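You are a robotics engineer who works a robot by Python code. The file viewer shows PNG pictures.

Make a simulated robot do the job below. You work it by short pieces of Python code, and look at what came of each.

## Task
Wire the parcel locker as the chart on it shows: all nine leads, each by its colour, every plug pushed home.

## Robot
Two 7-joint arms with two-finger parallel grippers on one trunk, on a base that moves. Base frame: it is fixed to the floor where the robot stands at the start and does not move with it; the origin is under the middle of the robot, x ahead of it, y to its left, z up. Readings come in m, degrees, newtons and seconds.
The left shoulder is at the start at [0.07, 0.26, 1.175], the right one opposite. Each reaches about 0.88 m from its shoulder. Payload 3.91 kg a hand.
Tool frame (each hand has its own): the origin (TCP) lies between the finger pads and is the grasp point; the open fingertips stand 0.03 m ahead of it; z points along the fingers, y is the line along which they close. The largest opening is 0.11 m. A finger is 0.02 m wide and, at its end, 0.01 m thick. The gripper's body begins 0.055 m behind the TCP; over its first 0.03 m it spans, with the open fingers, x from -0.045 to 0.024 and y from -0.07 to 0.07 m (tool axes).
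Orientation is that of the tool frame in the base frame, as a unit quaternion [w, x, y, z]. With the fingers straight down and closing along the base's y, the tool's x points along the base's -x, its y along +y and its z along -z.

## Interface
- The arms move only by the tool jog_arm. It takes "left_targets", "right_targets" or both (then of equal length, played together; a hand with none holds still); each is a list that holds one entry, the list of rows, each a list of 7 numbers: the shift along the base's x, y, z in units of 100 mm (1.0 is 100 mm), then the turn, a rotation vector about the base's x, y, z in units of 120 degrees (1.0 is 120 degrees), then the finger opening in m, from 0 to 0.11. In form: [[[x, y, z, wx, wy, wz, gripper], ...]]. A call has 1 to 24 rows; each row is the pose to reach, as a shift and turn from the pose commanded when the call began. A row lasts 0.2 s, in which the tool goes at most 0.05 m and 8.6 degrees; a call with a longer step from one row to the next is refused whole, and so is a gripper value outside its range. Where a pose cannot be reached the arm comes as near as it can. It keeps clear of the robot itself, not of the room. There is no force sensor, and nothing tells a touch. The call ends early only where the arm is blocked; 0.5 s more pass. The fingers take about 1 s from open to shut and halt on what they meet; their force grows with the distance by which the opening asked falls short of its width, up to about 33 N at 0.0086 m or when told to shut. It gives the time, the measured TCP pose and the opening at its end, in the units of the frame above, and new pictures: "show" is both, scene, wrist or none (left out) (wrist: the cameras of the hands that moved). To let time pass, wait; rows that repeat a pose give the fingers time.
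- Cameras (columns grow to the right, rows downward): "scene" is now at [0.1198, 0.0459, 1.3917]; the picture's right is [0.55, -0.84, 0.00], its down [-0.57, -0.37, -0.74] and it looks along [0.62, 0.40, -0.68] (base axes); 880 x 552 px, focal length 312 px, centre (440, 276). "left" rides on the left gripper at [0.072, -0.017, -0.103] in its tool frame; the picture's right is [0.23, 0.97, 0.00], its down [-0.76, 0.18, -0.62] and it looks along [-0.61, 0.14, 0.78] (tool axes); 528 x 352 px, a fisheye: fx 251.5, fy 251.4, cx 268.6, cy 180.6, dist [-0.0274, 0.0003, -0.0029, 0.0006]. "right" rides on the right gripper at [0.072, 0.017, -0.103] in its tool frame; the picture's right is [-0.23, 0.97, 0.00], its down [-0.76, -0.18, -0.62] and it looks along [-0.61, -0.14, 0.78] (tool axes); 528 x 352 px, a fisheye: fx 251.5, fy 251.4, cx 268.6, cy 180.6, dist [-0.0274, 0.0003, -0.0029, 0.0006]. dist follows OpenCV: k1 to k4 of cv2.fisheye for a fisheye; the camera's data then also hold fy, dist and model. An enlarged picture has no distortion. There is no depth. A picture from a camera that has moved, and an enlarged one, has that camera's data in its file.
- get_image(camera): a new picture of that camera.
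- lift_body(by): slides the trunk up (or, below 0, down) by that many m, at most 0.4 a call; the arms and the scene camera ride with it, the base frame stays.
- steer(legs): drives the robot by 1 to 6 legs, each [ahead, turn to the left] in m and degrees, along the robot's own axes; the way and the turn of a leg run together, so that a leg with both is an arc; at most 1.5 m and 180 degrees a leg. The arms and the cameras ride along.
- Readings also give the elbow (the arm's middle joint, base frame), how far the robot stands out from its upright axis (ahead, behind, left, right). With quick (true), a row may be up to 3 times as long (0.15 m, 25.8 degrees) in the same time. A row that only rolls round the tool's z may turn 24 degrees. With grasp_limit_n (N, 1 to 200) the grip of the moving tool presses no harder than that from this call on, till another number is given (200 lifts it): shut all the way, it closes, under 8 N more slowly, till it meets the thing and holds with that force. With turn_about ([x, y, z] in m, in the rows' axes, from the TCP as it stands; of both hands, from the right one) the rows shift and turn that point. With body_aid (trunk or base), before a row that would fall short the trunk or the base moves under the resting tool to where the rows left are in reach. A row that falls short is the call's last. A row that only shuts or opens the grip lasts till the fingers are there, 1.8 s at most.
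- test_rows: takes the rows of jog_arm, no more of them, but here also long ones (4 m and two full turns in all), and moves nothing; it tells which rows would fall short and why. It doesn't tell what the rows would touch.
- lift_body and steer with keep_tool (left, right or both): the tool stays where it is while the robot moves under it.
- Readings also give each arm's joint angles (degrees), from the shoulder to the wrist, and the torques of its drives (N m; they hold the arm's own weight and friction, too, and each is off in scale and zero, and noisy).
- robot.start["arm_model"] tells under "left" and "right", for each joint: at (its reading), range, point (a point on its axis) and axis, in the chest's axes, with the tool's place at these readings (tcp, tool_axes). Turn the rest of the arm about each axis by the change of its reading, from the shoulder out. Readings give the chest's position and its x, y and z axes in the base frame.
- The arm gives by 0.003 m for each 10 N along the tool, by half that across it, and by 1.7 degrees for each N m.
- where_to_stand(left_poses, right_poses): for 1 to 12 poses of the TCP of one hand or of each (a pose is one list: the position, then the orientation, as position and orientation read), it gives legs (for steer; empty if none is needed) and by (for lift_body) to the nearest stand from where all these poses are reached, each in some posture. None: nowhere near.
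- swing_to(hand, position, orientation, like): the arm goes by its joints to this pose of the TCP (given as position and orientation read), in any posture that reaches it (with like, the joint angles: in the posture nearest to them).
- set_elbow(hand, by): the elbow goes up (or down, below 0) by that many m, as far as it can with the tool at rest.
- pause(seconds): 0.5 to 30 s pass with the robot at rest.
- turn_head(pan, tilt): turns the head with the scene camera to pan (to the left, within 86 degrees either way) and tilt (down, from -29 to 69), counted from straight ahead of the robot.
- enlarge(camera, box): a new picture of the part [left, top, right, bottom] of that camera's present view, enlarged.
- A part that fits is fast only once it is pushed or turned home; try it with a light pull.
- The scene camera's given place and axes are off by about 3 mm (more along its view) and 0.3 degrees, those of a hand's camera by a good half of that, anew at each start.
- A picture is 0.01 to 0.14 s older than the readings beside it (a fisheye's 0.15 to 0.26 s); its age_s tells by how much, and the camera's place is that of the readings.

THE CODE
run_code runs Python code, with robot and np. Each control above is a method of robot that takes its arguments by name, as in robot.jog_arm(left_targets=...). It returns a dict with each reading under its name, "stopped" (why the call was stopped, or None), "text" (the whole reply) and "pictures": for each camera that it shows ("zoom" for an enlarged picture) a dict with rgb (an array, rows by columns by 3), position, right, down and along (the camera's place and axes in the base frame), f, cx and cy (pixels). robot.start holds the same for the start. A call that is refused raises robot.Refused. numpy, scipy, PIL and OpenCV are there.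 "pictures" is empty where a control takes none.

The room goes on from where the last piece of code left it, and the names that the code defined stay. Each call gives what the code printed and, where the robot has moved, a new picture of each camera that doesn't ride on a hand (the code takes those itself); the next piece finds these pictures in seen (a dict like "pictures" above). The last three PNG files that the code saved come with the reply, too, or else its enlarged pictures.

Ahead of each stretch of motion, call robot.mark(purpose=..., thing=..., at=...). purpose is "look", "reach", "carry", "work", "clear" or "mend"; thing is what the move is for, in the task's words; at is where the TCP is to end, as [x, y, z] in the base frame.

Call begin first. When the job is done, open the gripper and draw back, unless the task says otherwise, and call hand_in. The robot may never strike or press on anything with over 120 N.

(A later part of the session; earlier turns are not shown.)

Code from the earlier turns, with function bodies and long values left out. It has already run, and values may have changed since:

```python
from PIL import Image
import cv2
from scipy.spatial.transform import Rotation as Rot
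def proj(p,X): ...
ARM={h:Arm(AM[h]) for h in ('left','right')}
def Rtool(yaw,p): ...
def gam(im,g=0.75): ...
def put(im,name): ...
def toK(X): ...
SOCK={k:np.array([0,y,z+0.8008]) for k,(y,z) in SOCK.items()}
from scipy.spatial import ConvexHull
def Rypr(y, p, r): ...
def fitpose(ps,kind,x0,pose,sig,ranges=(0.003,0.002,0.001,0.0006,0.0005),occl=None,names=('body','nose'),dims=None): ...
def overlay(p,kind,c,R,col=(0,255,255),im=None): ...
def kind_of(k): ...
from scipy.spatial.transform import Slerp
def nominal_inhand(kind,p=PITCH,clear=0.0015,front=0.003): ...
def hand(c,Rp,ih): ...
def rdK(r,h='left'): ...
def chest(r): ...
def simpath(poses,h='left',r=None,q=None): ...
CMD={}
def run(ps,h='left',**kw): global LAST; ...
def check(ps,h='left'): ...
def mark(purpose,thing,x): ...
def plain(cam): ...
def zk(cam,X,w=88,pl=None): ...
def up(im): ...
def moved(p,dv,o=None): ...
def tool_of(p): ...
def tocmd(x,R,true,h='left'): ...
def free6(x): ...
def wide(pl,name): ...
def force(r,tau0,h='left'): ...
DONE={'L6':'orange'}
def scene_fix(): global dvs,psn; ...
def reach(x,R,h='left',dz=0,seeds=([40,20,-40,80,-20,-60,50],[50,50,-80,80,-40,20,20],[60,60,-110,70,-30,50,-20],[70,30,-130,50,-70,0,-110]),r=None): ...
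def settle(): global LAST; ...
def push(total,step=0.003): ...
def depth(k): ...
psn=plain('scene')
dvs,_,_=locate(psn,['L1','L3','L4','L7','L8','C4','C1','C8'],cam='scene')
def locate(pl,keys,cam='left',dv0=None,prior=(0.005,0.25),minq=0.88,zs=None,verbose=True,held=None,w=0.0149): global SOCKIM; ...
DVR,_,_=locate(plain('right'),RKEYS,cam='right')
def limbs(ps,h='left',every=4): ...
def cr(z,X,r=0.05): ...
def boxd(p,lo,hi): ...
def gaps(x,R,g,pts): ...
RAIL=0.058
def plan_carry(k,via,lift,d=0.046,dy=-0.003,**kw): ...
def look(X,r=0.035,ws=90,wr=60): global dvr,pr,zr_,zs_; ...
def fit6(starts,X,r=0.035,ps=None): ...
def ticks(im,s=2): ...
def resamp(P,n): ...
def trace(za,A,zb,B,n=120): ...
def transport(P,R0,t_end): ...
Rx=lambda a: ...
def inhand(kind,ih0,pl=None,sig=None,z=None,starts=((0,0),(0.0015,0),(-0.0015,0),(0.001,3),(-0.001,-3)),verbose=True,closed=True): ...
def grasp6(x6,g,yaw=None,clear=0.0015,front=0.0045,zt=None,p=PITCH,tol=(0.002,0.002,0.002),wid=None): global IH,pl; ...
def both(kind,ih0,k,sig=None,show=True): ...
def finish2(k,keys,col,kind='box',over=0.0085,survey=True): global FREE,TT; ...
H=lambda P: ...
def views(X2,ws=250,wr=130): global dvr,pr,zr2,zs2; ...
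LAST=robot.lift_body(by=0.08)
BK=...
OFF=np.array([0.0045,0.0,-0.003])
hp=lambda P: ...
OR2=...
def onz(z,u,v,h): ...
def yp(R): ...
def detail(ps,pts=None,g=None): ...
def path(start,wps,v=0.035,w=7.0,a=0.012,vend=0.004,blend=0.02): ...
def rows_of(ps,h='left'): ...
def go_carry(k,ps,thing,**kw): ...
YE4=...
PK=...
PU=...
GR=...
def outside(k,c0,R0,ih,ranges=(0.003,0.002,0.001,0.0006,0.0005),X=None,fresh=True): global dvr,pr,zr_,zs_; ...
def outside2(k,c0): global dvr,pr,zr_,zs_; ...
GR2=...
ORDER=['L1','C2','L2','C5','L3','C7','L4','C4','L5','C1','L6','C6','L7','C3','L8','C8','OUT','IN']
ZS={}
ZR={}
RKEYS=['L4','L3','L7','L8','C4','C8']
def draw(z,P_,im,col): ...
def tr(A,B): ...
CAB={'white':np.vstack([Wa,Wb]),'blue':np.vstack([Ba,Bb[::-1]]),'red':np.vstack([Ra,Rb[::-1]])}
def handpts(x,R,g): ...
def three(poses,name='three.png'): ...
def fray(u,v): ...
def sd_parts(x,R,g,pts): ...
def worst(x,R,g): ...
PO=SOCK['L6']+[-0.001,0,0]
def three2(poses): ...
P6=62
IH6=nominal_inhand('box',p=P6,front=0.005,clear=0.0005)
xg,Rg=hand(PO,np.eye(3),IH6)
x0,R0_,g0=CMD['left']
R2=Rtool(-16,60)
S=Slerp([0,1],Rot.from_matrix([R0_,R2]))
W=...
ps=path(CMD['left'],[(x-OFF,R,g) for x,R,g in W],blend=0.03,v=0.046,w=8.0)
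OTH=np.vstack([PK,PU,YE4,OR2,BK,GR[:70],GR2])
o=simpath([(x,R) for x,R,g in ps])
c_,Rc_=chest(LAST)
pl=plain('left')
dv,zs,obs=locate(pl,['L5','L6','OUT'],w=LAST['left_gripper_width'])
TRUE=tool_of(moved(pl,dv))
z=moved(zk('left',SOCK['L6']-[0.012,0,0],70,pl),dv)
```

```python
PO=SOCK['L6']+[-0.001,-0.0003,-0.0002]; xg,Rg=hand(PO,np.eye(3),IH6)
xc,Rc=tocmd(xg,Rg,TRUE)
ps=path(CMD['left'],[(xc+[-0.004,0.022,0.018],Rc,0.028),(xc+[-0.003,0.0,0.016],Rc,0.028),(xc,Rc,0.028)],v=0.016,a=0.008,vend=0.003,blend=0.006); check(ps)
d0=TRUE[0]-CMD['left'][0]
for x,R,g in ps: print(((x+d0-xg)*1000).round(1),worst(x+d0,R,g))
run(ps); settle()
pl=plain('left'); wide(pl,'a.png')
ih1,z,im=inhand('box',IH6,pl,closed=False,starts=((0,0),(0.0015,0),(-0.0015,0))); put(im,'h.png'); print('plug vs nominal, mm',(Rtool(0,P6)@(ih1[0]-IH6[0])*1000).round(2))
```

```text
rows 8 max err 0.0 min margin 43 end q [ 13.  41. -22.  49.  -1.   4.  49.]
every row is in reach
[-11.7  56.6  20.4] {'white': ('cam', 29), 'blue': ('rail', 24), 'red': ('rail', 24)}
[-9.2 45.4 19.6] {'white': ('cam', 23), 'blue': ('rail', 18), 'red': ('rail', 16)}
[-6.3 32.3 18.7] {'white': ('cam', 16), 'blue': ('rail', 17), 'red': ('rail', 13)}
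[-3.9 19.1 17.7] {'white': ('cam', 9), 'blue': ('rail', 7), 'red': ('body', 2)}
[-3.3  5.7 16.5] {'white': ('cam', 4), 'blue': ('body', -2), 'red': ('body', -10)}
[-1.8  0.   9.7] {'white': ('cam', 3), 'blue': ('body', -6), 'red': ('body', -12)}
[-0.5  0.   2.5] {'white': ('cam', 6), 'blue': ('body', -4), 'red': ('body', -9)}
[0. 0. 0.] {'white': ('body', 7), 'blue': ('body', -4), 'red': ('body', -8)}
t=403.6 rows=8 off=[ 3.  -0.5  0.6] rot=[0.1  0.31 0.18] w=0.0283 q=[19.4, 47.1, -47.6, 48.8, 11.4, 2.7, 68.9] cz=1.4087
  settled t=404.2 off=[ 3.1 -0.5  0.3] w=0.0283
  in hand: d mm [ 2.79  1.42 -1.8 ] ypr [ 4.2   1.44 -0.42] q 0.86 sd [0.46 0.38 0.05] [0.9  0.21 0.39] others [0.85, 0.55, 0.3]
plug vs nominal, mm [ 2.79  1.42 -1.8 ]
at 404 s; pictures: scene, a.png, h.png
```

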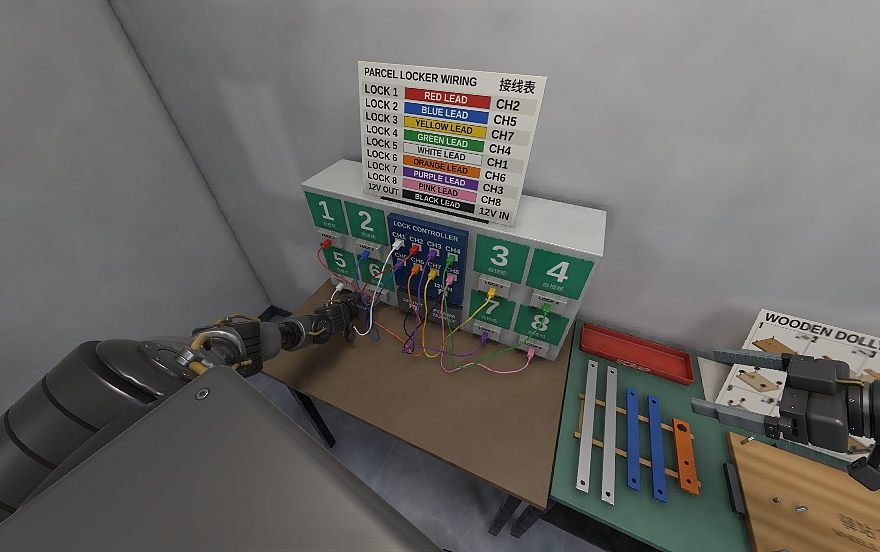

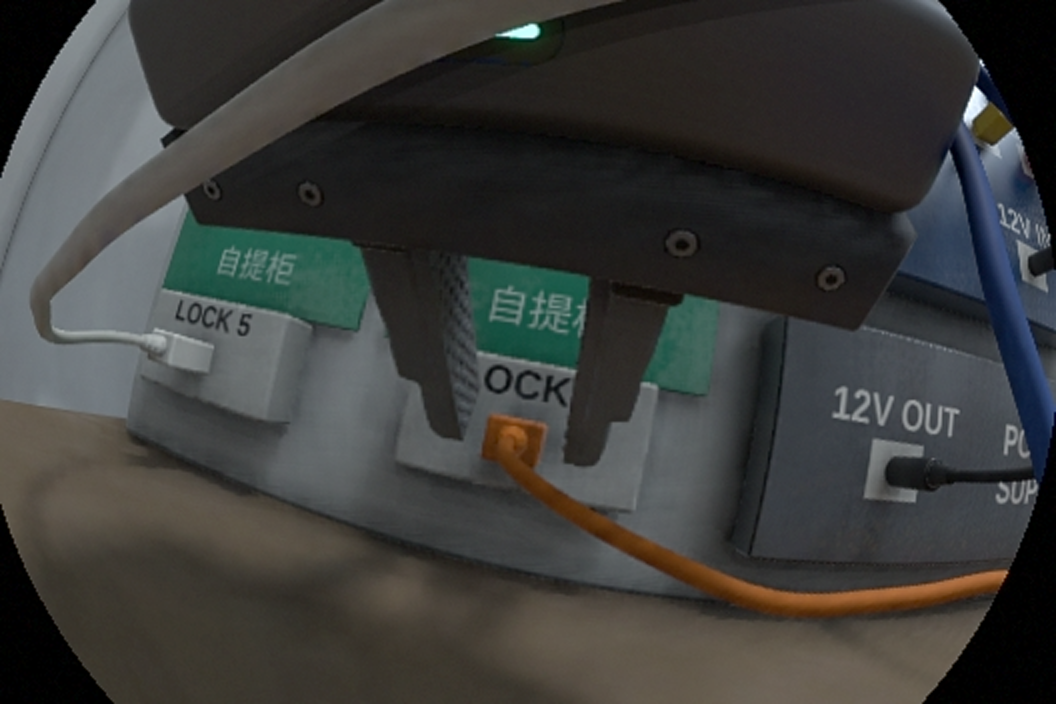

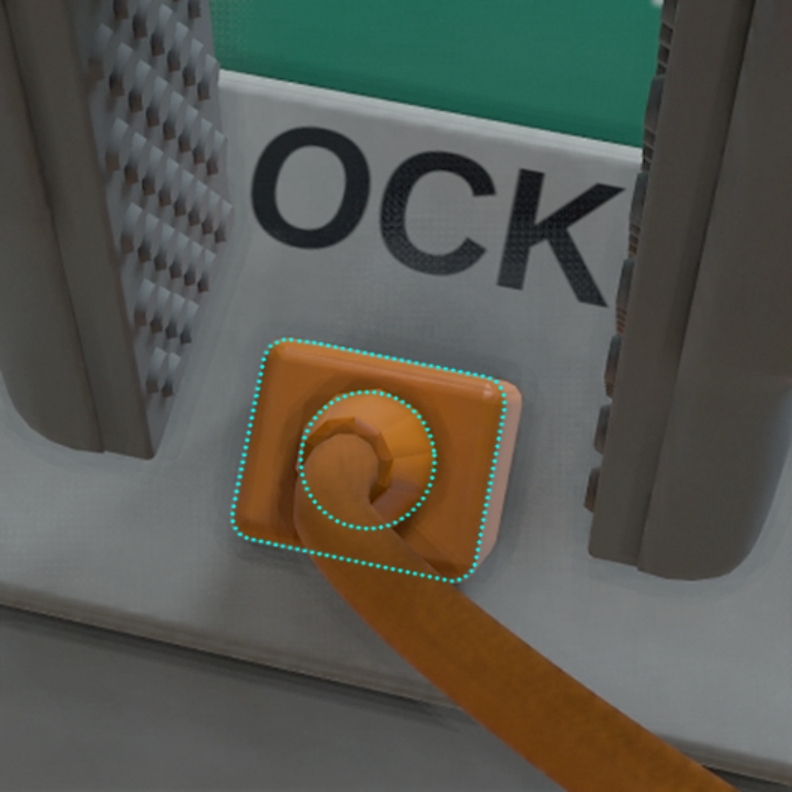

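```python
dv,zs,obs=locate(pl,['L5','OUT','L6'],w=LAST['left_gripper_width'],dv0=np.array([0.0015,0,-0.003,0,0,0]))
TRUE=tool_of(moved(pl,dv)); print('true-cmd',((TRUE[0]-CMD['left'][0])*1000).round(2),'true-goal',((TRUE[0]-xg)*1000).round(2))
z=moved(zk('left',SOCK['L6']-[0.012,0,0]-dv[:3],88,pl),dv)
x,q,sd=fitpose([z],'box',[*PO,1,0.5,0],free6,[0.0005,0.002,0.002,1,1,1],ranges=(0.0008,0.0005,0.0003),names=('body',)); print((x[:3]-SOCK['L6'])*1000,x[3:],q)
print('plug centre vs finger middle, mm',((free6(x)[0]+free6(x)[1]@[-0.012,0,0]-TRUE[0])@TRUE[1][:,1]*1000).round(2))
put(cv2.resize(up(overlay(z,'box',*free6(x))),(792,792)),'h.png')
```

```text
loc mm [ 0.42  0.26 -1.87] deg [-0.01 -0.01 -0.05] sd [0.5  0.79 0.75] [0.12 0.25 0.19]
  res {'L5': [0.07, 0.09, 0.92], 'OUT': [0.08, 0.06, 0.85], 'L6': [-0.08, -0.14, 0.81]}
true-cmd [ 5.77  1.27 -1.72] true-goal [-0.85  0.39  2.11]
[-0.6991 -0.1636 -0.0672] [ 1.0202  0.956  -0.3506] 0.8245614035087719
plug centre vs finger middle, mm -0.46
at 404 s; pictures: h.png
```

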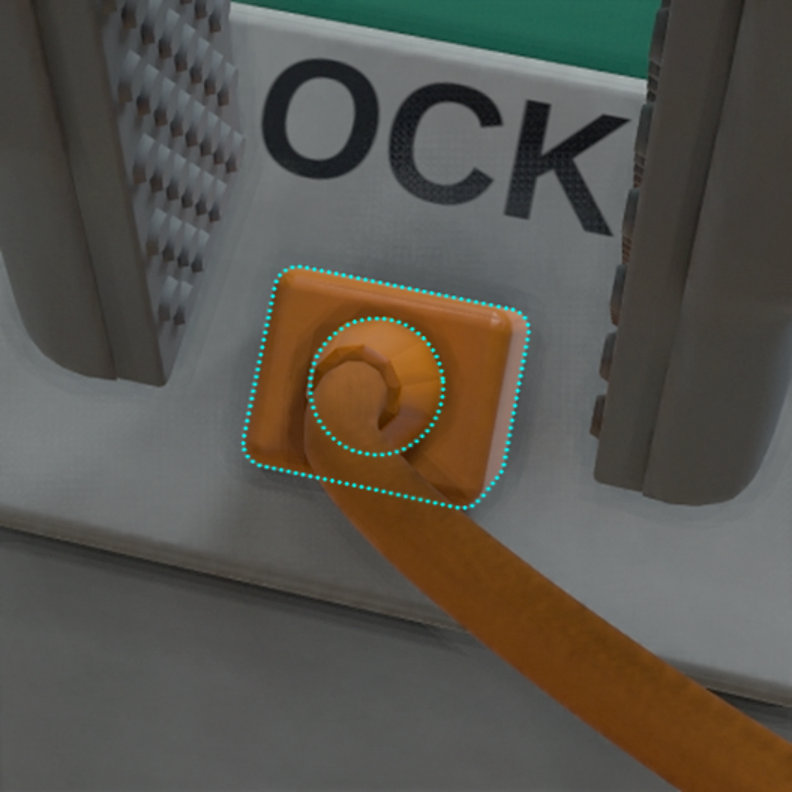

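```python
def state(tag):
    global pl,dv,TRUE
    pl=plain('left'); dv,_,_=locate(pl,['L5','OUT'],w=LAST['left_gripper_width'],dv0=np.array([0.001,0,-0.002,0,0,0]),verbose=False); TRUE=tool_of(moved(pl,dv))
    pr=plain('right'); dvr,_,_=locate(pr,RKEYS,cam='right',verbose=False,dv0=DVR); X=SOCK['L6']-[0.014,0,0]; zr=moved(zk('right',X,58,pr),dvr)
    print(tag,'tool x by camera',((TRUE[0]-xg)*1000).round(2),'by readings',((rdK(LAST)[0]-xg)*1000).round(2))
    return cv2.resize(up(overlay(cr(zr,X,0.024),'box',SOCK['L6'],np.eye(3))),(600,600),interpolation=cv2.INTER_CUBIC)
tau0=np.array(LAST['left_joint torques'])
x0,R0_,_=CMD['left']; run([(x0,R0_,0.0)]); settle(); print(force(LAST,tau0))
i0=state('gripped'); XFREE=CMD['left'][0].copy()
assert 0.0138<LAST['left_gripper_width']<0.0158
push(0.0105,0.003)
i1=state('pushed'); put(np.hstack([i0,i1]),'m.png')
```

```text
t=405.0 rows=1 off=[ 3.4 -0.4  0.1] rot=[0.01 0.42 0.13] w=0.0149 q=[19.5, 47.0, -47.6, 48.6, 11.3, 2.8, 68.9] cz=1.4087
  settled t=405.5 off=[ 3.4 -0.4  0.1] w=0.0149
[-1.2 -0.1  0.6]
gripped tool x by camera [-0.66  0.24  1.86] by readings [-3.25 -1.33  3.89]
t=406.6 rows=4 off=[-5.8  0.1  0.6] rot=[0.09 0.67 0.03] w=0.0149 q=[20.6, 46.4, -47.8, 46.8, 10.2, 3.6, 68.6] cz=1.4088
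  settled t=407.1 off=[-5.7  0.1  0.7] w=0.0149
push N [16.6 -0.6 -4.6]
pushed tool x by camera [0.72 0.1  2.14] by readings [-1.84 -0.76  4.49]
at 407 s; pictures: scene, m.png
```

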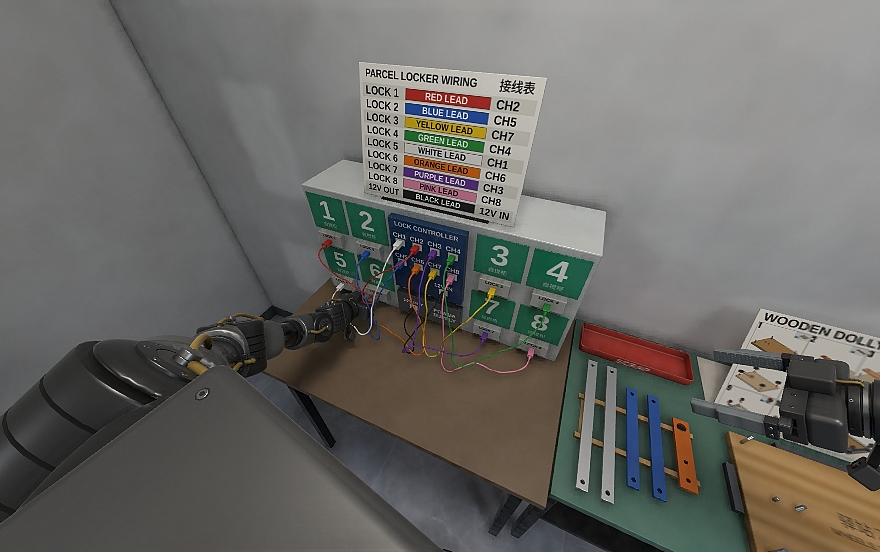

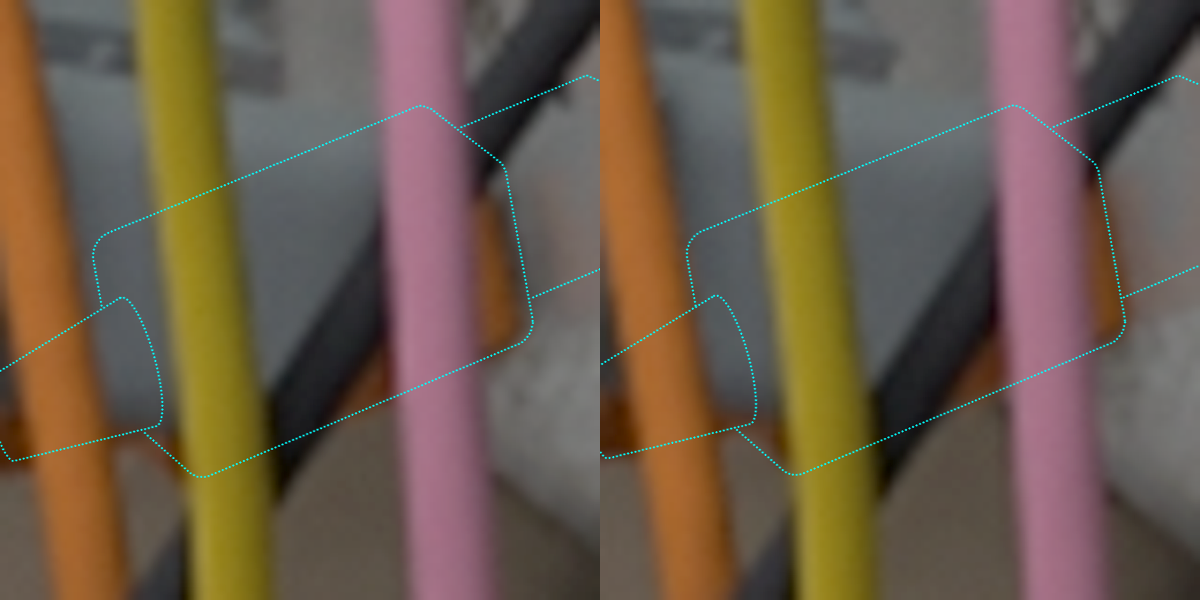

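```python
push(-0.0105+0.0012-0.004,0.0045)
i2=state('pulled'); put(np.hstack([i1,i2]),'m.png')
```

```text
t=408.2 rows=3 off=[ 7.  -0.1  0.1] rot=[ 0.12 -0.    0.35] w=0.0149 q=[19.0, 47.0, -47.0, 49.0, 11.8, 2.5, 68.6] cz=1.4084
  settled t=408.7 off=[ 7.  -0.1  0.1] w=0.0149
push N [-8.9  0.4  2.1]
pulled tool x by camera [-0.1   0.32  1.43] by readings [-2.38 -0.97  3.89]
at 409 s; pictures: scene, m.png
```

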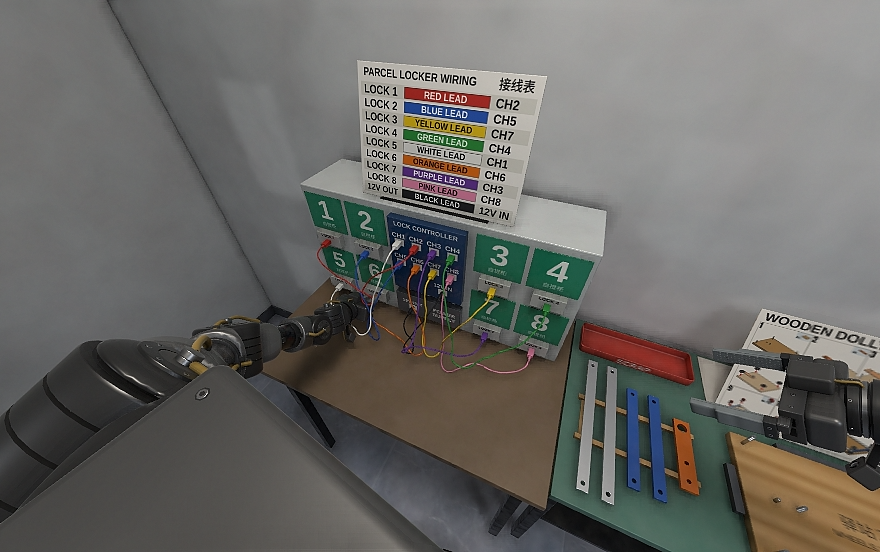

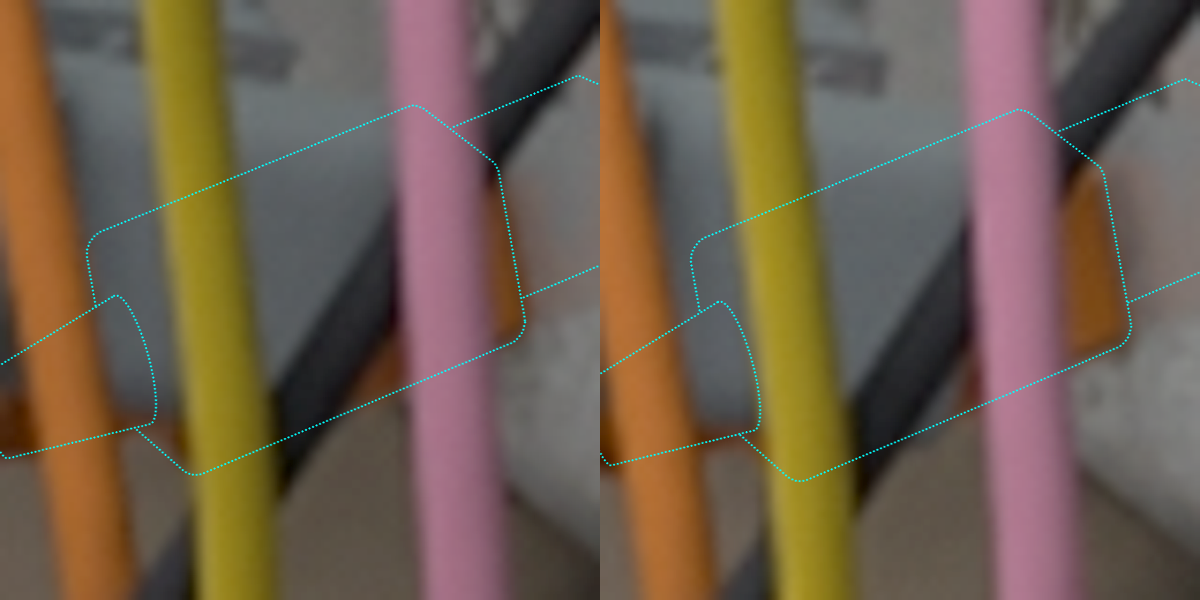

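```python
x0,R0_,_=CMD['left']; xf=XFREE+[0.001,0,0]
xe=np.array([-0.25,0.262,0.945])
W=[(xf+[-0.004,0.0,0.015],R0_,0.028),(xf+[-0.005,0.024,0.017],R0_,0.028),(np.array([-0.055,0.258,0.890])-OFF,Rtool(-2,62),0.028),(np.array([-0.155,0.272,0.907])-OFF,Rtool(-6,62),0.035),(xe,Rtool(-10,60),0.06)]
ps=path((x0,R0_,0.028),W,v=0.026,a=0.008,vend=0.004,blend=0.008); check(ps); limbs(ps)
for x,R,g in ps: print(x.round(3),worst(x+[0.0055,0.001,-0.003],R,g))
mark('clear','orange lead',xe)
run([(x0,R0_,0.028)]); run(ps); settle()
scene_fix(); put(gam(zk('scene',np.array([-0.03,0,0.99]),360,psn)['rgb']),'all.png')
```

```text
rows 15 max err 0.0 min margin 29 end q [-36.  47.  22.  84. -18.  10.  45.]
every row is in reach
shoulder [-0.6  -0.07  1.41] elbow end [-0.67  0.23  1.19] max x -0.46 wrist end [-0.41  0.29  1.04] max x -0.21
[-0.047  0.194  0.877] {'white': ('cam', 6), 'blue': ('body', -5), 'red': ('body', -10)}
[-0.047  0.197  0.886] {'white': ('cam', 4), 'blue': ('body', -4), 'red': ('body', -11)}
[-0.048  0.217  0.888] {'white': ('cam', 12), 'blue': ('rail', 9), 'red': ('body', 6)}
[-0.054  0.241  0.891] {'white': ('cam', 26), 'blue': ('rail', 17), 'red': ('rail', 16)}
[-0.066  0.259  0.894] {'white': ('rail', 35), 'blue': ('rail', 30), 'red': ('rail', 25)}
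[-0.09   0.262  0.898] {'white': ('rail', 34), 'blue': ('rail', 37), 'red': ('rail', 34)}
[-0.114  0.266  0.902] {'white': ('finger', 32), 'blue': ('rail', 47), 'red': ('rail', 45)}
[-0.137  0.269  0.906] {'white': ('finger', 29), 'blue': ('rail', 65), 'red': ('rail', 64)}
[-0.161  0.272  0.911] {'white': ('finger', 28), 'blue': ('finger', 74), 'red': ('finger', 81)}
[-0.184  0.269  0.919] {'white': ('finger', 41), 'blue': ('finger', 73), 'red': ('finger', 77)}
[-0.207  0.267  0.928] {'white': ('finger', 60), 'blue': ('finger', 80), 'red': ('finger', 82)}
[-0.225  0.265  0.935] {'white': ('finger', 77), 'blue': ('finger', 89), 'red': ('finger', 91)}
[-0.238  0.263  0.94 ] {'white': ('finger', 90), 'blue': ('finger', 97), 'red': ('finger', 100)}
[-0.247  0.262  0.944] {'white': ('finger', 98), 'blue': ('finger', 103), 'red': ('finger', 106)}
[-0.25   0.262  0.945] {'white': ('finger', 101), 'blue': ('finger', 105), 'red': ('finger', 109)}
t=409.9 rows=1 off=[ 2.8 -1.1 -0.2] rot=[ 0.05 -0.09  0.44] w=0.0282 q=[18.5, 47.0, -47.0, 49.4, 12.2, 2.4, 68.6] cz=1.4084
t=413.2 rows=15 off=[ 3.1  0.5 -0.4] rot=[ 0.17 -0.03  0.15] w=0.06 q=[-23.4, 75.9, -43.2, 82.3, 37.0, 4.7, 80.3] cz=1.4084
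  settled t=413.7 off=[ 3.2  0.7 -0.7] w=0.06
at 414 s; pictures: scene, all.png
```

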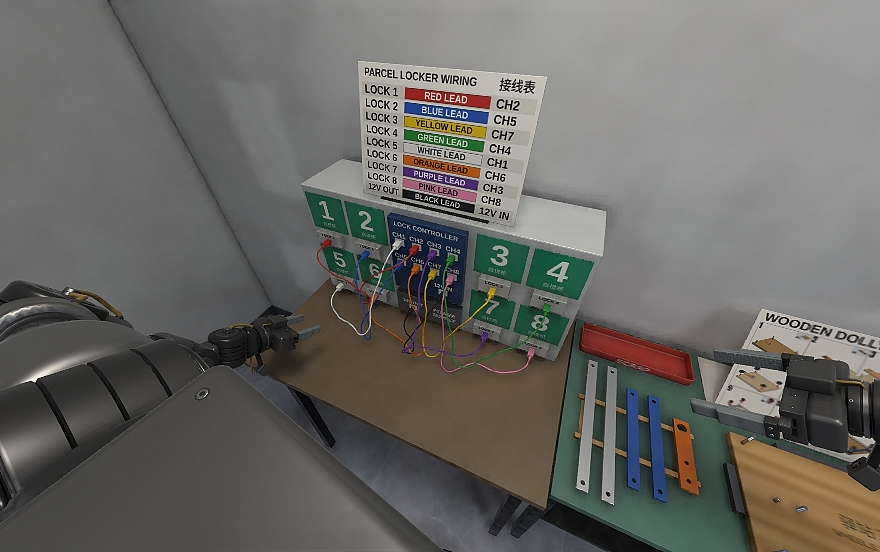

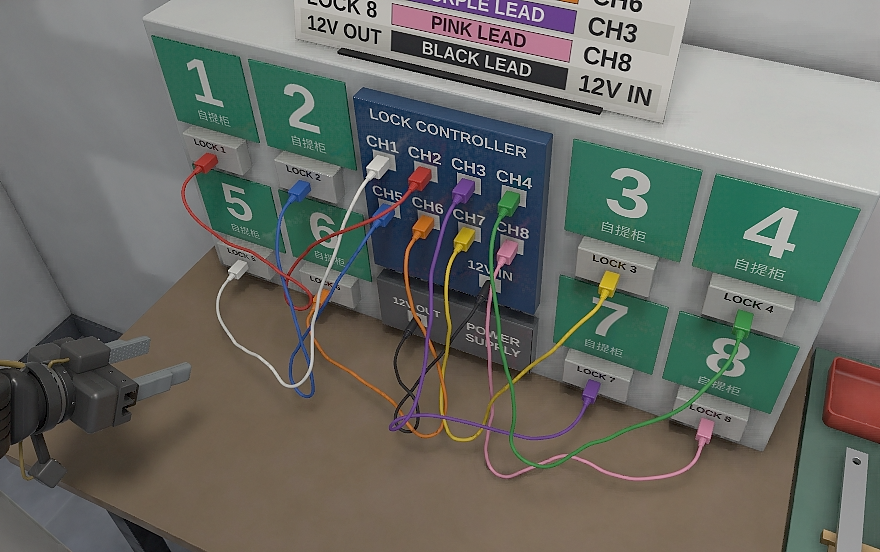

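```python
el=toK(np.array(LAST['left_elbow position'])) if 'left_elbow position' in LAST else None
if el is None: print([k_ for k_ in LAST if 'elbow' in k_]); el=toK(np.array(LAST[[k_ for k_ in LAST if 'elbow' in k_ and 'left' in k_][0]]))
print('elbow',el.round(3),'to post',np.hypot(el[0]+0.80,el[1]-0.40).round(3))
scene_fix(); pr=plain('right'); dvr,_,_=locate(pr,RKEYS,cam='right',verbose=False,dv0=DVR)
rowsS=[]
for k in ORDER:
    kd=kind_of(DONE[k]+'1'); X=SOCK[k]-[0.014,0,0]
    ZS[k]=moved(zk('scene',X,60,psn),dvs); ZR[k]=moved(zk('right',X,58,pr),dvr); out=[]
    for zz in ([ZS[k]],[ZR[k]],[ZS[k],ZR[k]]):
        x,q,sd=fitpose(zz,kd,[0.0,0,0],lambda x:(SOCK[k]+x,np.eye(3)),[0.004,0.0002,0.0002],ranges=(0.002,0.001,0.0006),names=('body',)); out.append((round(float(x[0])*1000,2),round(q,2)))
    print(k,DONE[k],out)
    a=cv2.resize(gam(cr(ZS[k],X,0.028)['rgb']),(300,300),interpolation=cv2.INTER_CUBIC); cv2.putText(a,k,(6,290),0,0.8,(255,255,0),2); rowsS.append(a)
put(np.vstack([np.hstack(rowsS[i:i+6]) for i in (0,6,12)]),'vs.png')
k='L6'; X=SOCK[k]-[0.014,0,0]
put(np.hstack([cv2.resize(f_(overlay(cr(z_,X,0.024),'box',SOCK[k],np.eye(3))),(700,700),interpolation=cv2.INTER_CUBIC) for z_,f_ in ((ZS[k],lambda i:i),(ZR[k],up))]),'f.png')
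wide(pr,'a.png')
```

```text
['left_elbow', 'right_elbow']
elbow [-0.564  0.287  1.293] to post 0.261
L1 red [(0.11, 0.83), (-0.25, 0.67), (0.12, 0.76)]
C2 red [(-0.13, 0.98), (-0.09, 0.57), (0.25, 0.78)]
L2 blue [(0.16, 0.66), (-0.16, 0.88), (0.11, 0.73)]
C5 blue [(-0.0, 0.8), (-0.09, 0.8), (0.17, 0.8)]
L3 yellow [(-0.14, 0.95), (-0.1, 0.83), (-0.06, 0.88)]
C7 yellow [(-0.03, 0.98), (-0.16, 0.9), (0.03, 0.94)]
L4 green [(0.05, 0.76), (0.4, 0.86), (0.27, 0.77)]
C4 green [(-0.11, 0.91), (0.0, 0.96), (0.04, 0.94)]
L5 white [(-0.19, 0.96), (0.84, 0.78), (-0.1, 0.89)]
C1 white [(-0.15, 0.94), (0.95, 0.65), (0.19, 0.82)]
L6 orange [(-0.26, 0.43), (-0.32, 0.69), (-0.21, 0.54)]
C6 orange [(-0.02, 0.98), (-0.15, 0.82), (0.04, 0.91)]
L7 purple [(-0.09, 0.91), (-0.09, 0.98), (0.04, 0.94)]
C3 purple [(-0.24, 0.98), (-0.12, 0.67), (-0.04, 0.85)]
L8 pink [(0.04, 0.95), (0.06, 0.99), (0.05, 0.97)]
C8 pink [(-0.06, 0.98), (0.18, 0.92), (0.13, 0.97)]
OUT black [(-0.18, 0.6), (-0.22, 0.92), (-0.06, 0.72)]
IN black [(-0.08, 0.61), (-0.08, 0.89), (0.1, 0.66)]
at 414 s; pictures: vs.png, f.png, a.png
```

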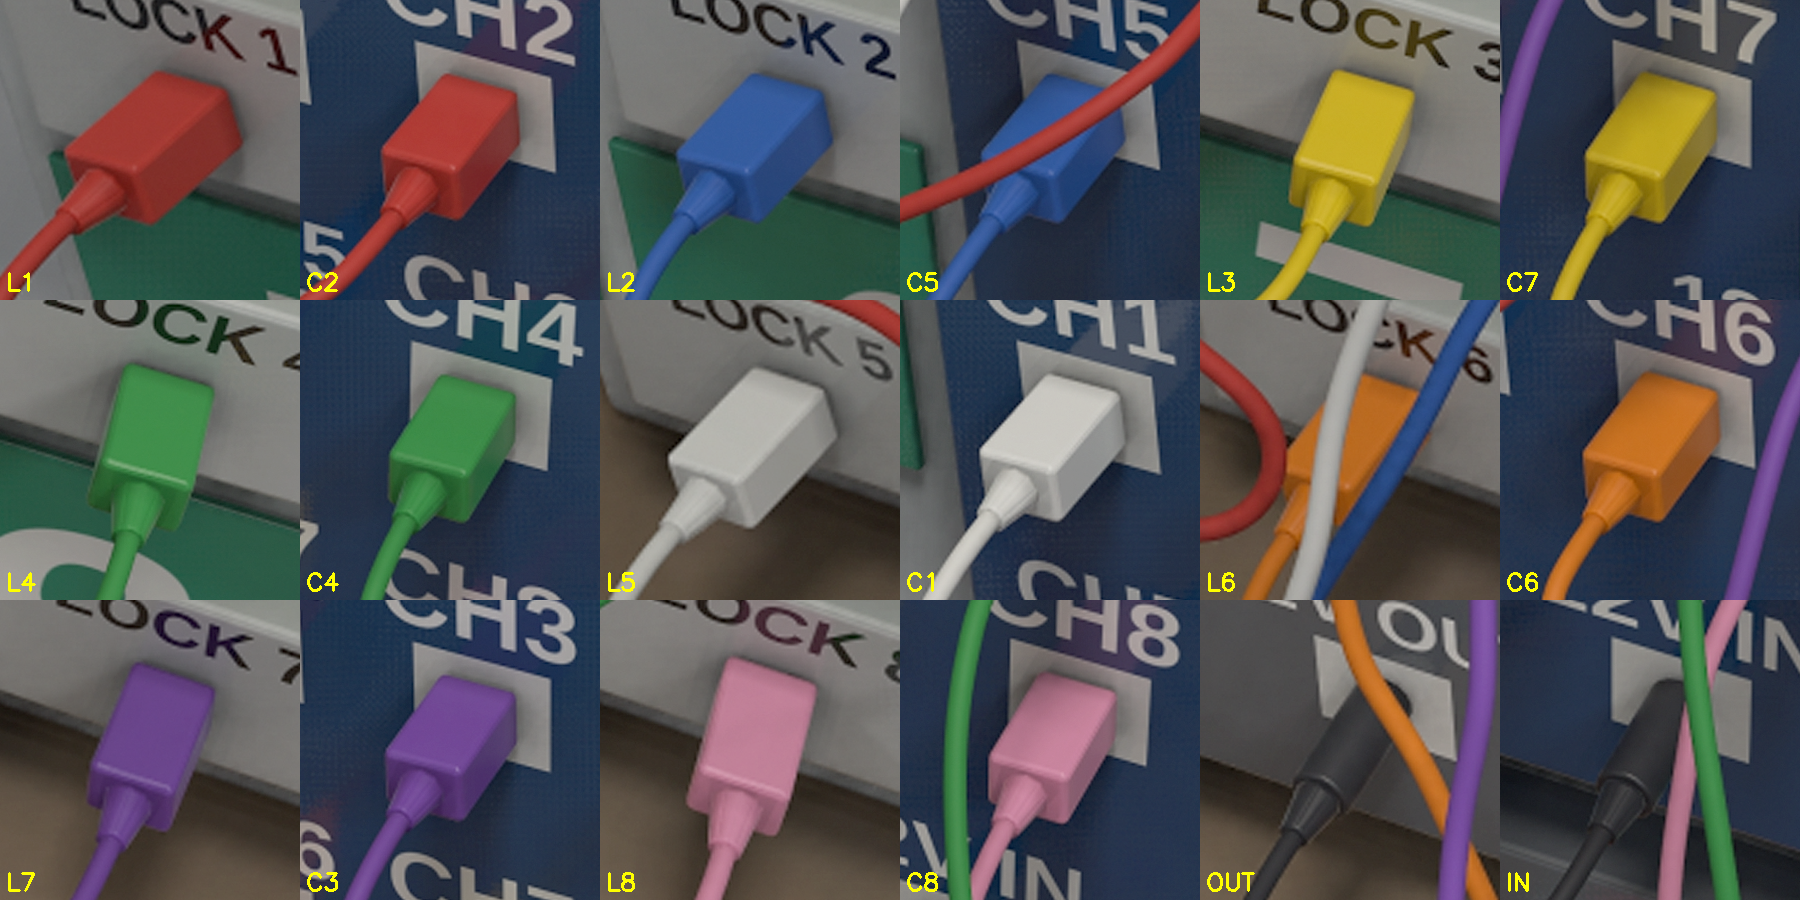

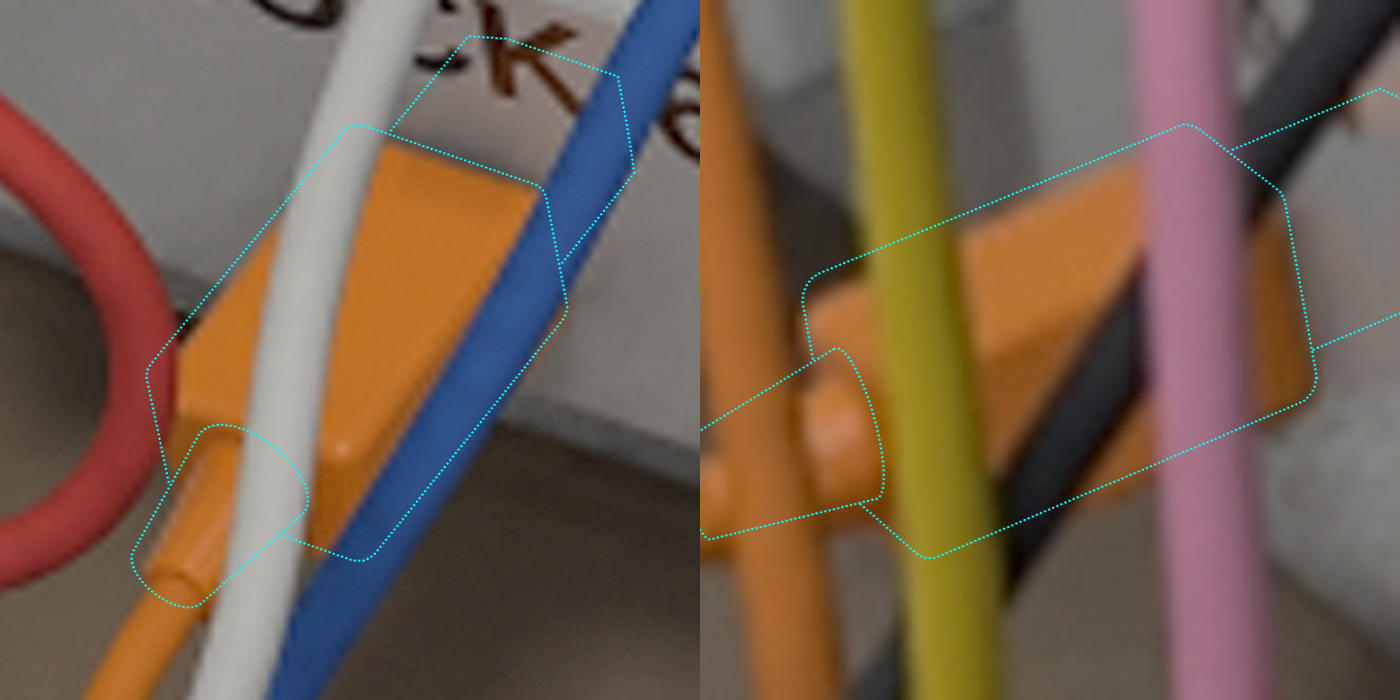

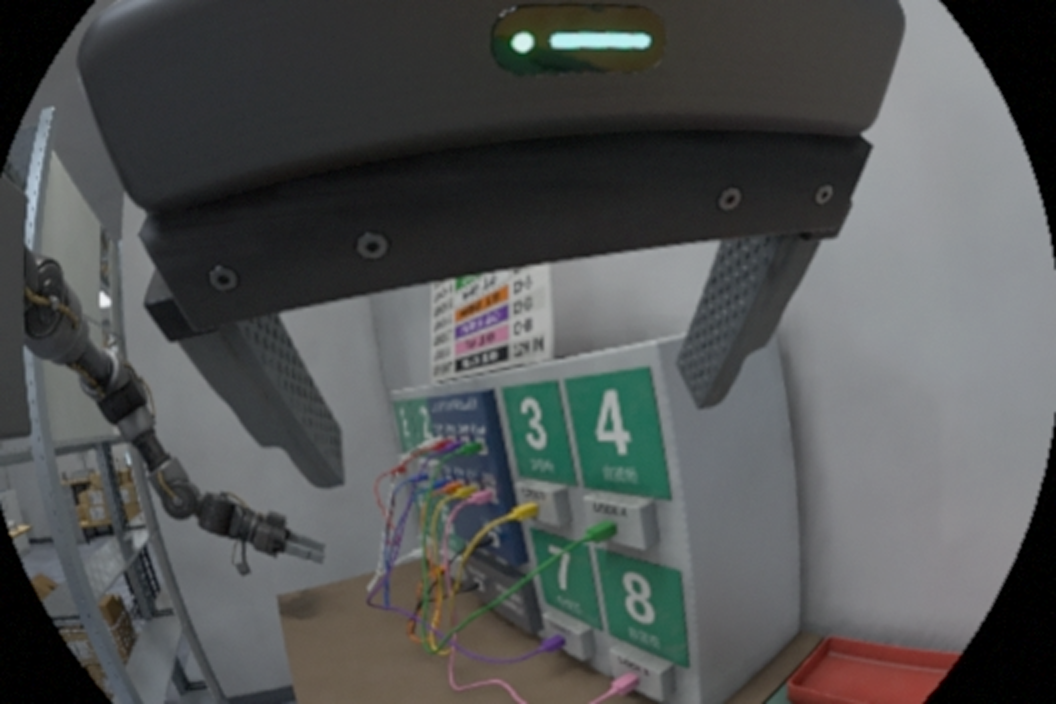

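```python
pl=plain('left'); wide(pl,'a.png')
dv,zs,obs=locate(pl,['L5','OUT','L2','L1','C5','C6','L7'],w=LAST['left_gripper_width'],dv0=np.array([0.001,0,-0.002,0,0,0]))
ZL={k_:moved(zk('left',SOCK[k_]-[0.014,0,0]-dv[:3],58,pl),dv) for k_ in ('L6','L5')}
put(np.hstack([cv2.resize(up(overlay(cr(ZL[k_],SOCK[k_]-[0.014,0,0],0.026),'box',SOCK[k_],np.eye(3))),(800,800),interpolation=cv2.INTER_CUBIC) for k_ in ('L6','L5')]),'g.png')
```

```text
skip L2 0.52
  skip L1 0.32
  skip C5 0.33
  skip C6 0.61
  loc mm [ 1.94 -0.68 -3.28] deg [-0.07  0.02  0.02] sd [1.25 1.35 1.61] [0.09 0.24 0.17]
  res {'L5': [0.02, 0.09, 0.95], 'OUT': [-0.01, -0.1, 0.79], 'L7': [-0.03, 0.02, 0.95]}
at 414 s; pictures: a.png, g.png
```

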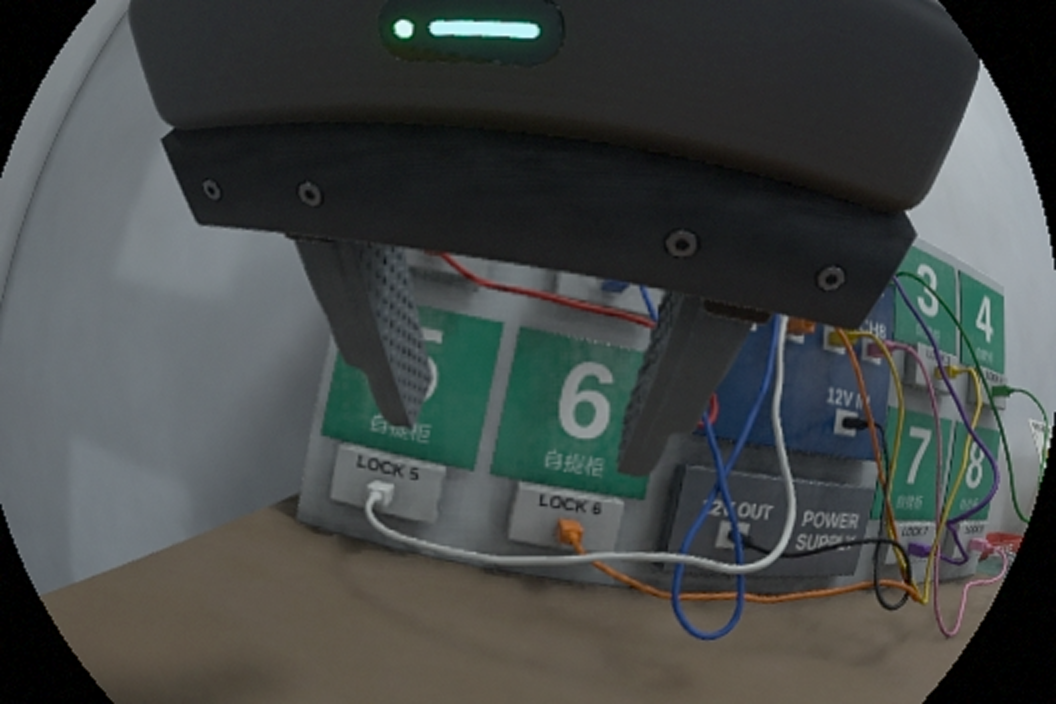

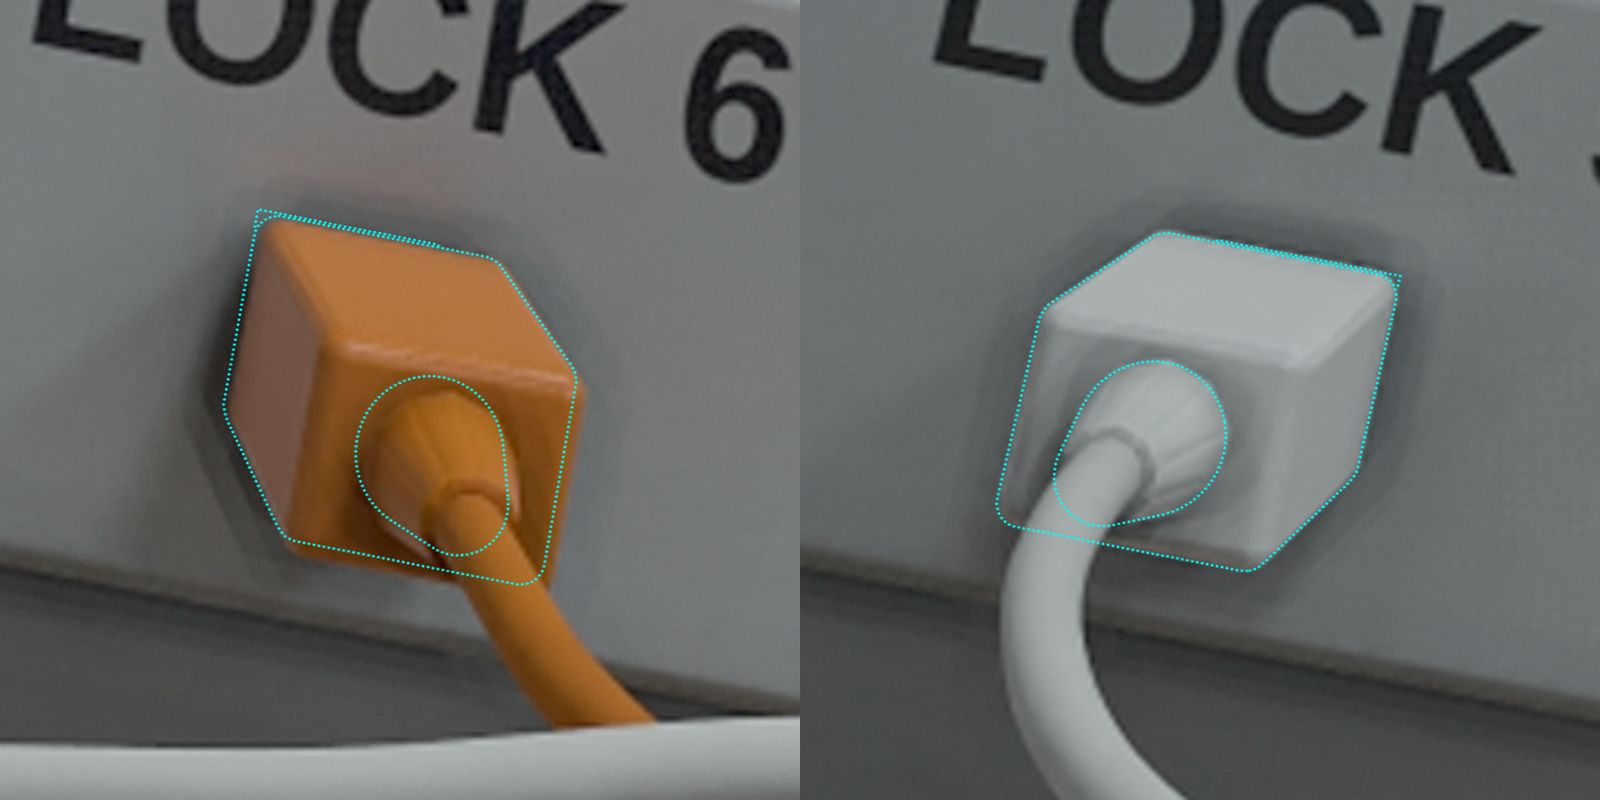

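```python
def fitk(k,zz,kd='box',occl=None):
    x,q,sd=fitpose(zz,kd,[0.0,0,0,0,0,0],lambda x:(SOCK[k]+x[:3],Rypr(*x[3:6])),[0.002,0.0005,0.0005,3,3,3],ranges=(0.0012,0.0008,0.0006,0.0005,0.0004),names=('body',),occl=occl)
    print(k,(x[:3]*1000).round(2),x[3:].round(2),'q',round(q,2),'sd',(sd[:3]*1000).round(2),sd[3:].round(2)); return x
def strip(z,P_,w):
    uv=proj(z,P_); H_=[]
    for a,b in zip(uv[::3],uv[3::3]):
        t=np.linspace(0,6.28,9)[:-1]; cc=np.c_[np.cos(t),np.sin(t)]*w; H_.append(ConvexHull(np.vstack([a+cc,b+cc])))
    return H_
# occluding leads, read off the last overlay (700 px crops)
X=SOCK['L6']-[0.014,0,0]; cs=cr(ZS['L6'],X,0.024); c2=cr(ZR['L6'],X,0.024)
ns=cs['rgb'].shape[0]/700; nr=c2['rgb'].shape[0]/700
OS=[ConvexHull(np.array(p,float)*ns) for p in ([(335,0),(440,0),(372,210),(270,210)],[(275,180),(380,180),(320,450),(228,450)],[(232,420),(322,420),(280,700),(185,700)],[(630,0),(700,0),(700,60),(580,310),(480,270)],[(500,240),(590,290),(320,700),(250,660),(290,570)],[(0,90),(120,180),(190,320),(185,460),(100,570),(0,600)])]
OR_=[ConvexHull((700-np.array(p,float))*nr) for p in ([(0,0),(40,0),(130,700),(30,700)],[(125,0),(235,0),(320,700),(210,700)],[(420,0),(545,0),(585,700),(455,700)],[(600,0),(700,0),(700,70),(320,620),(280,480)])]
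oc=lambda p: OS if p is cs else OR_ if p is c2 else ()
x=fitk('L6',[ZL['L6'],cs,c2],occl=oc)
fitk('L6',[ZL['L6']]); fitk('L5',[ZL['L5'],ZS['L5']])
pose=(SOCK['L6']+x[:3],Rypr(*x[3:]))
put(np.hstack([cv2.resize(f_(overlay(z_,'box',*pose)),(600,600),interpolation=cv2.INTER_CUBIC) for z_,f_ in ((cr(ZL['L6'],X,0.024),up),(cs,lambda i:i),(c2,up))]),'f.png')
```

```text
L6 [-0.39 -0.3  -0.04] [ 0.57  1.42 -0.13] q 0.97 sd [0.06 0.07 0.06] [0.24 0.23 0.47]
L6 [-0.62 -0.22  0.05] [ 0.54  1.38 -0.05] q 0.97 sd [1.16 0.2  0.22] [0.32 0.3  0.53]
L5 [-0.28  0.02  0.2 ] [ 0.3   0.22 -0.24] q 0.96 sd [0.09 0.07 0.07] [0.22 0.22 0.5 ]
at 414 s; pictures: f.png
```

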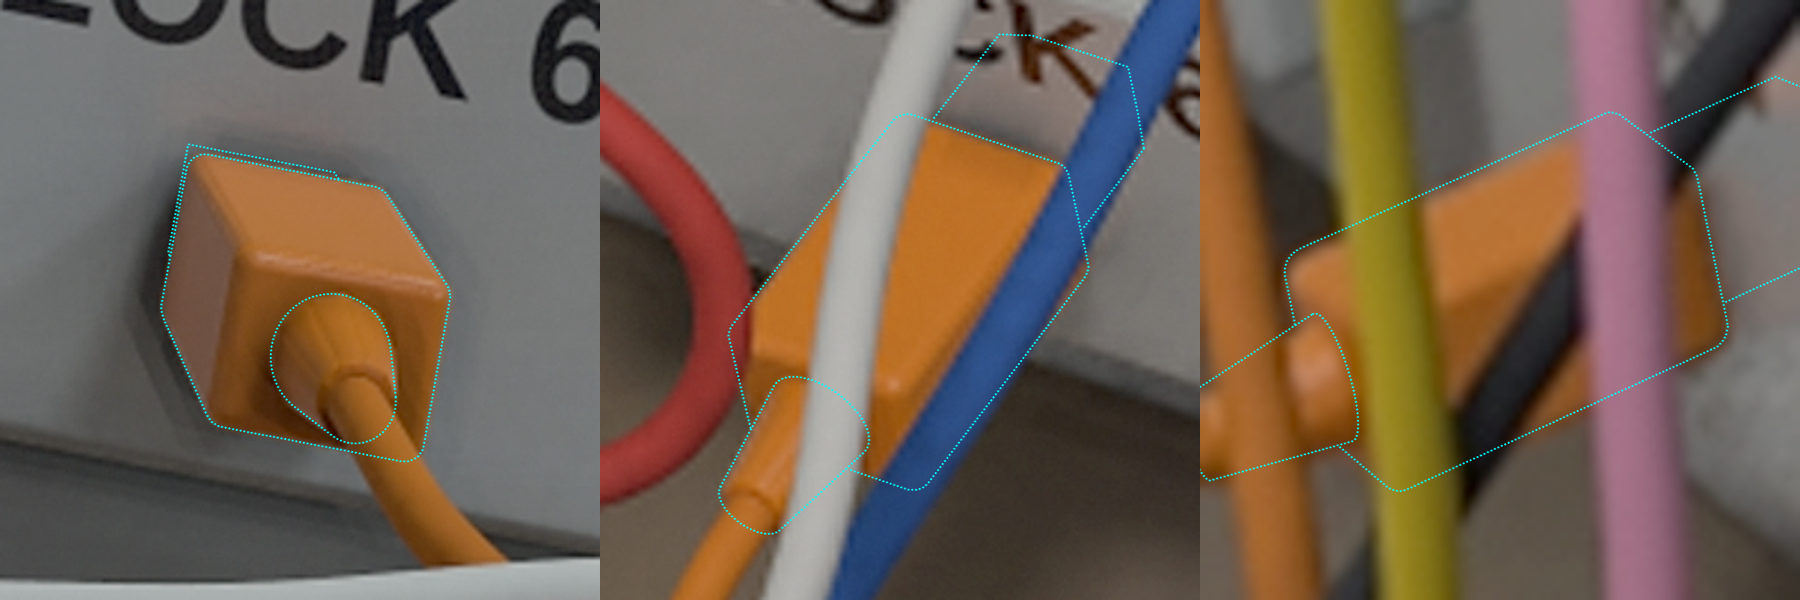

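```python
def snap():
    scene_fix(); pr=plain('right'); dvr,_,_=locate(pr,RKEYS,cam='right',verbose=False,dv0=DVR)
    pl=plain('left'); dv,_,_=locate(pl,['L5','OUT','L7'],w=LAST['left_gripper_width'],dv0=np.array([0.001,0,-0.002,0,0,0]),verbose=False)
    out={}
    for k_ in ('L6','L5'):
        X=SOCK[k_]-[0.014,0,0]; out[k_]=(moved(zk('left',X-dv[:3],58,pl),dv),moved(zk('scene',X,60,psn),dvs),moved(zk('right',X,58,pr),dvr))
    return out
def both6(S_):
    global cs,c2
    X=SOCK['L6']-[0.014,0,0]; cs=cr(S_['L6'][1],X,0.024); c2=cr(S_['L6'][2],X,0.024)
    a=fitk('L6',[S_['L6'][0],cs,c2],occl=oc); b=fitk('L5',list(S_['L5'][:2])); return a,b
S0=snap(); a0,b0=both6(S0)
for i in range(2): LAST=robot.pause(seconds=30)
S1=snap(); a1,b1=both6(S1)
print('change L6',((a1-a0)[:3]*1000).round(2),(a1-a0)[3:].round(2),'L5',((b1-b0)[:3]*1000).round(2),(b1-b0)[3:].round(2))
X=SOCK['L6']-[0.014,0,0]
put(np.vstack([np.hstack([cv2.resize(f_(overlay(cr(z_,X,0.024),'box',SOCK['L6']+a0[:3],Rypr(*a0[3:]))),(550,550),interpolation=cv2.INTER_CUBIC) for z_,f_ in zip(S_['L6'],(up,lambda i:i,up))]) for S_ in (S0,S1)]),'f.png')
```

```text
L6 [-0.32 -0.3  -0.06] [ 0.57  1.4  -0.17] q 0.97 sd [0.06 0.07 0.06] [0.23 0.22 0.47]
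L5 [-0.29  0.02  0.2 ] [ 0.3   0.22 -0.26] q 0.96 sd [0.09 0.07 0.07] [0.22 0.22 0.49]
L6 [-0.32 -0.49 -0.11] [ 0.52  1.34 -0.28] q 0.95 sd [0.06 0.07 0.06] [0.23 0.21 0.46]
L5 [-0.06  0.04  0.07] [ 0.31  0.23 -0.23] q 0.91 sd [0.09 0.07 0.07] [0.25 0.23 0.52]
change L6 [ 0.01 -0.19 -0.05] [-0.05 -0.06 -0.11] L5 [ 0.22  0.02 -0.13] [0.01 0.02 0.02]
at 474 s; pictures: scene, f.png
```

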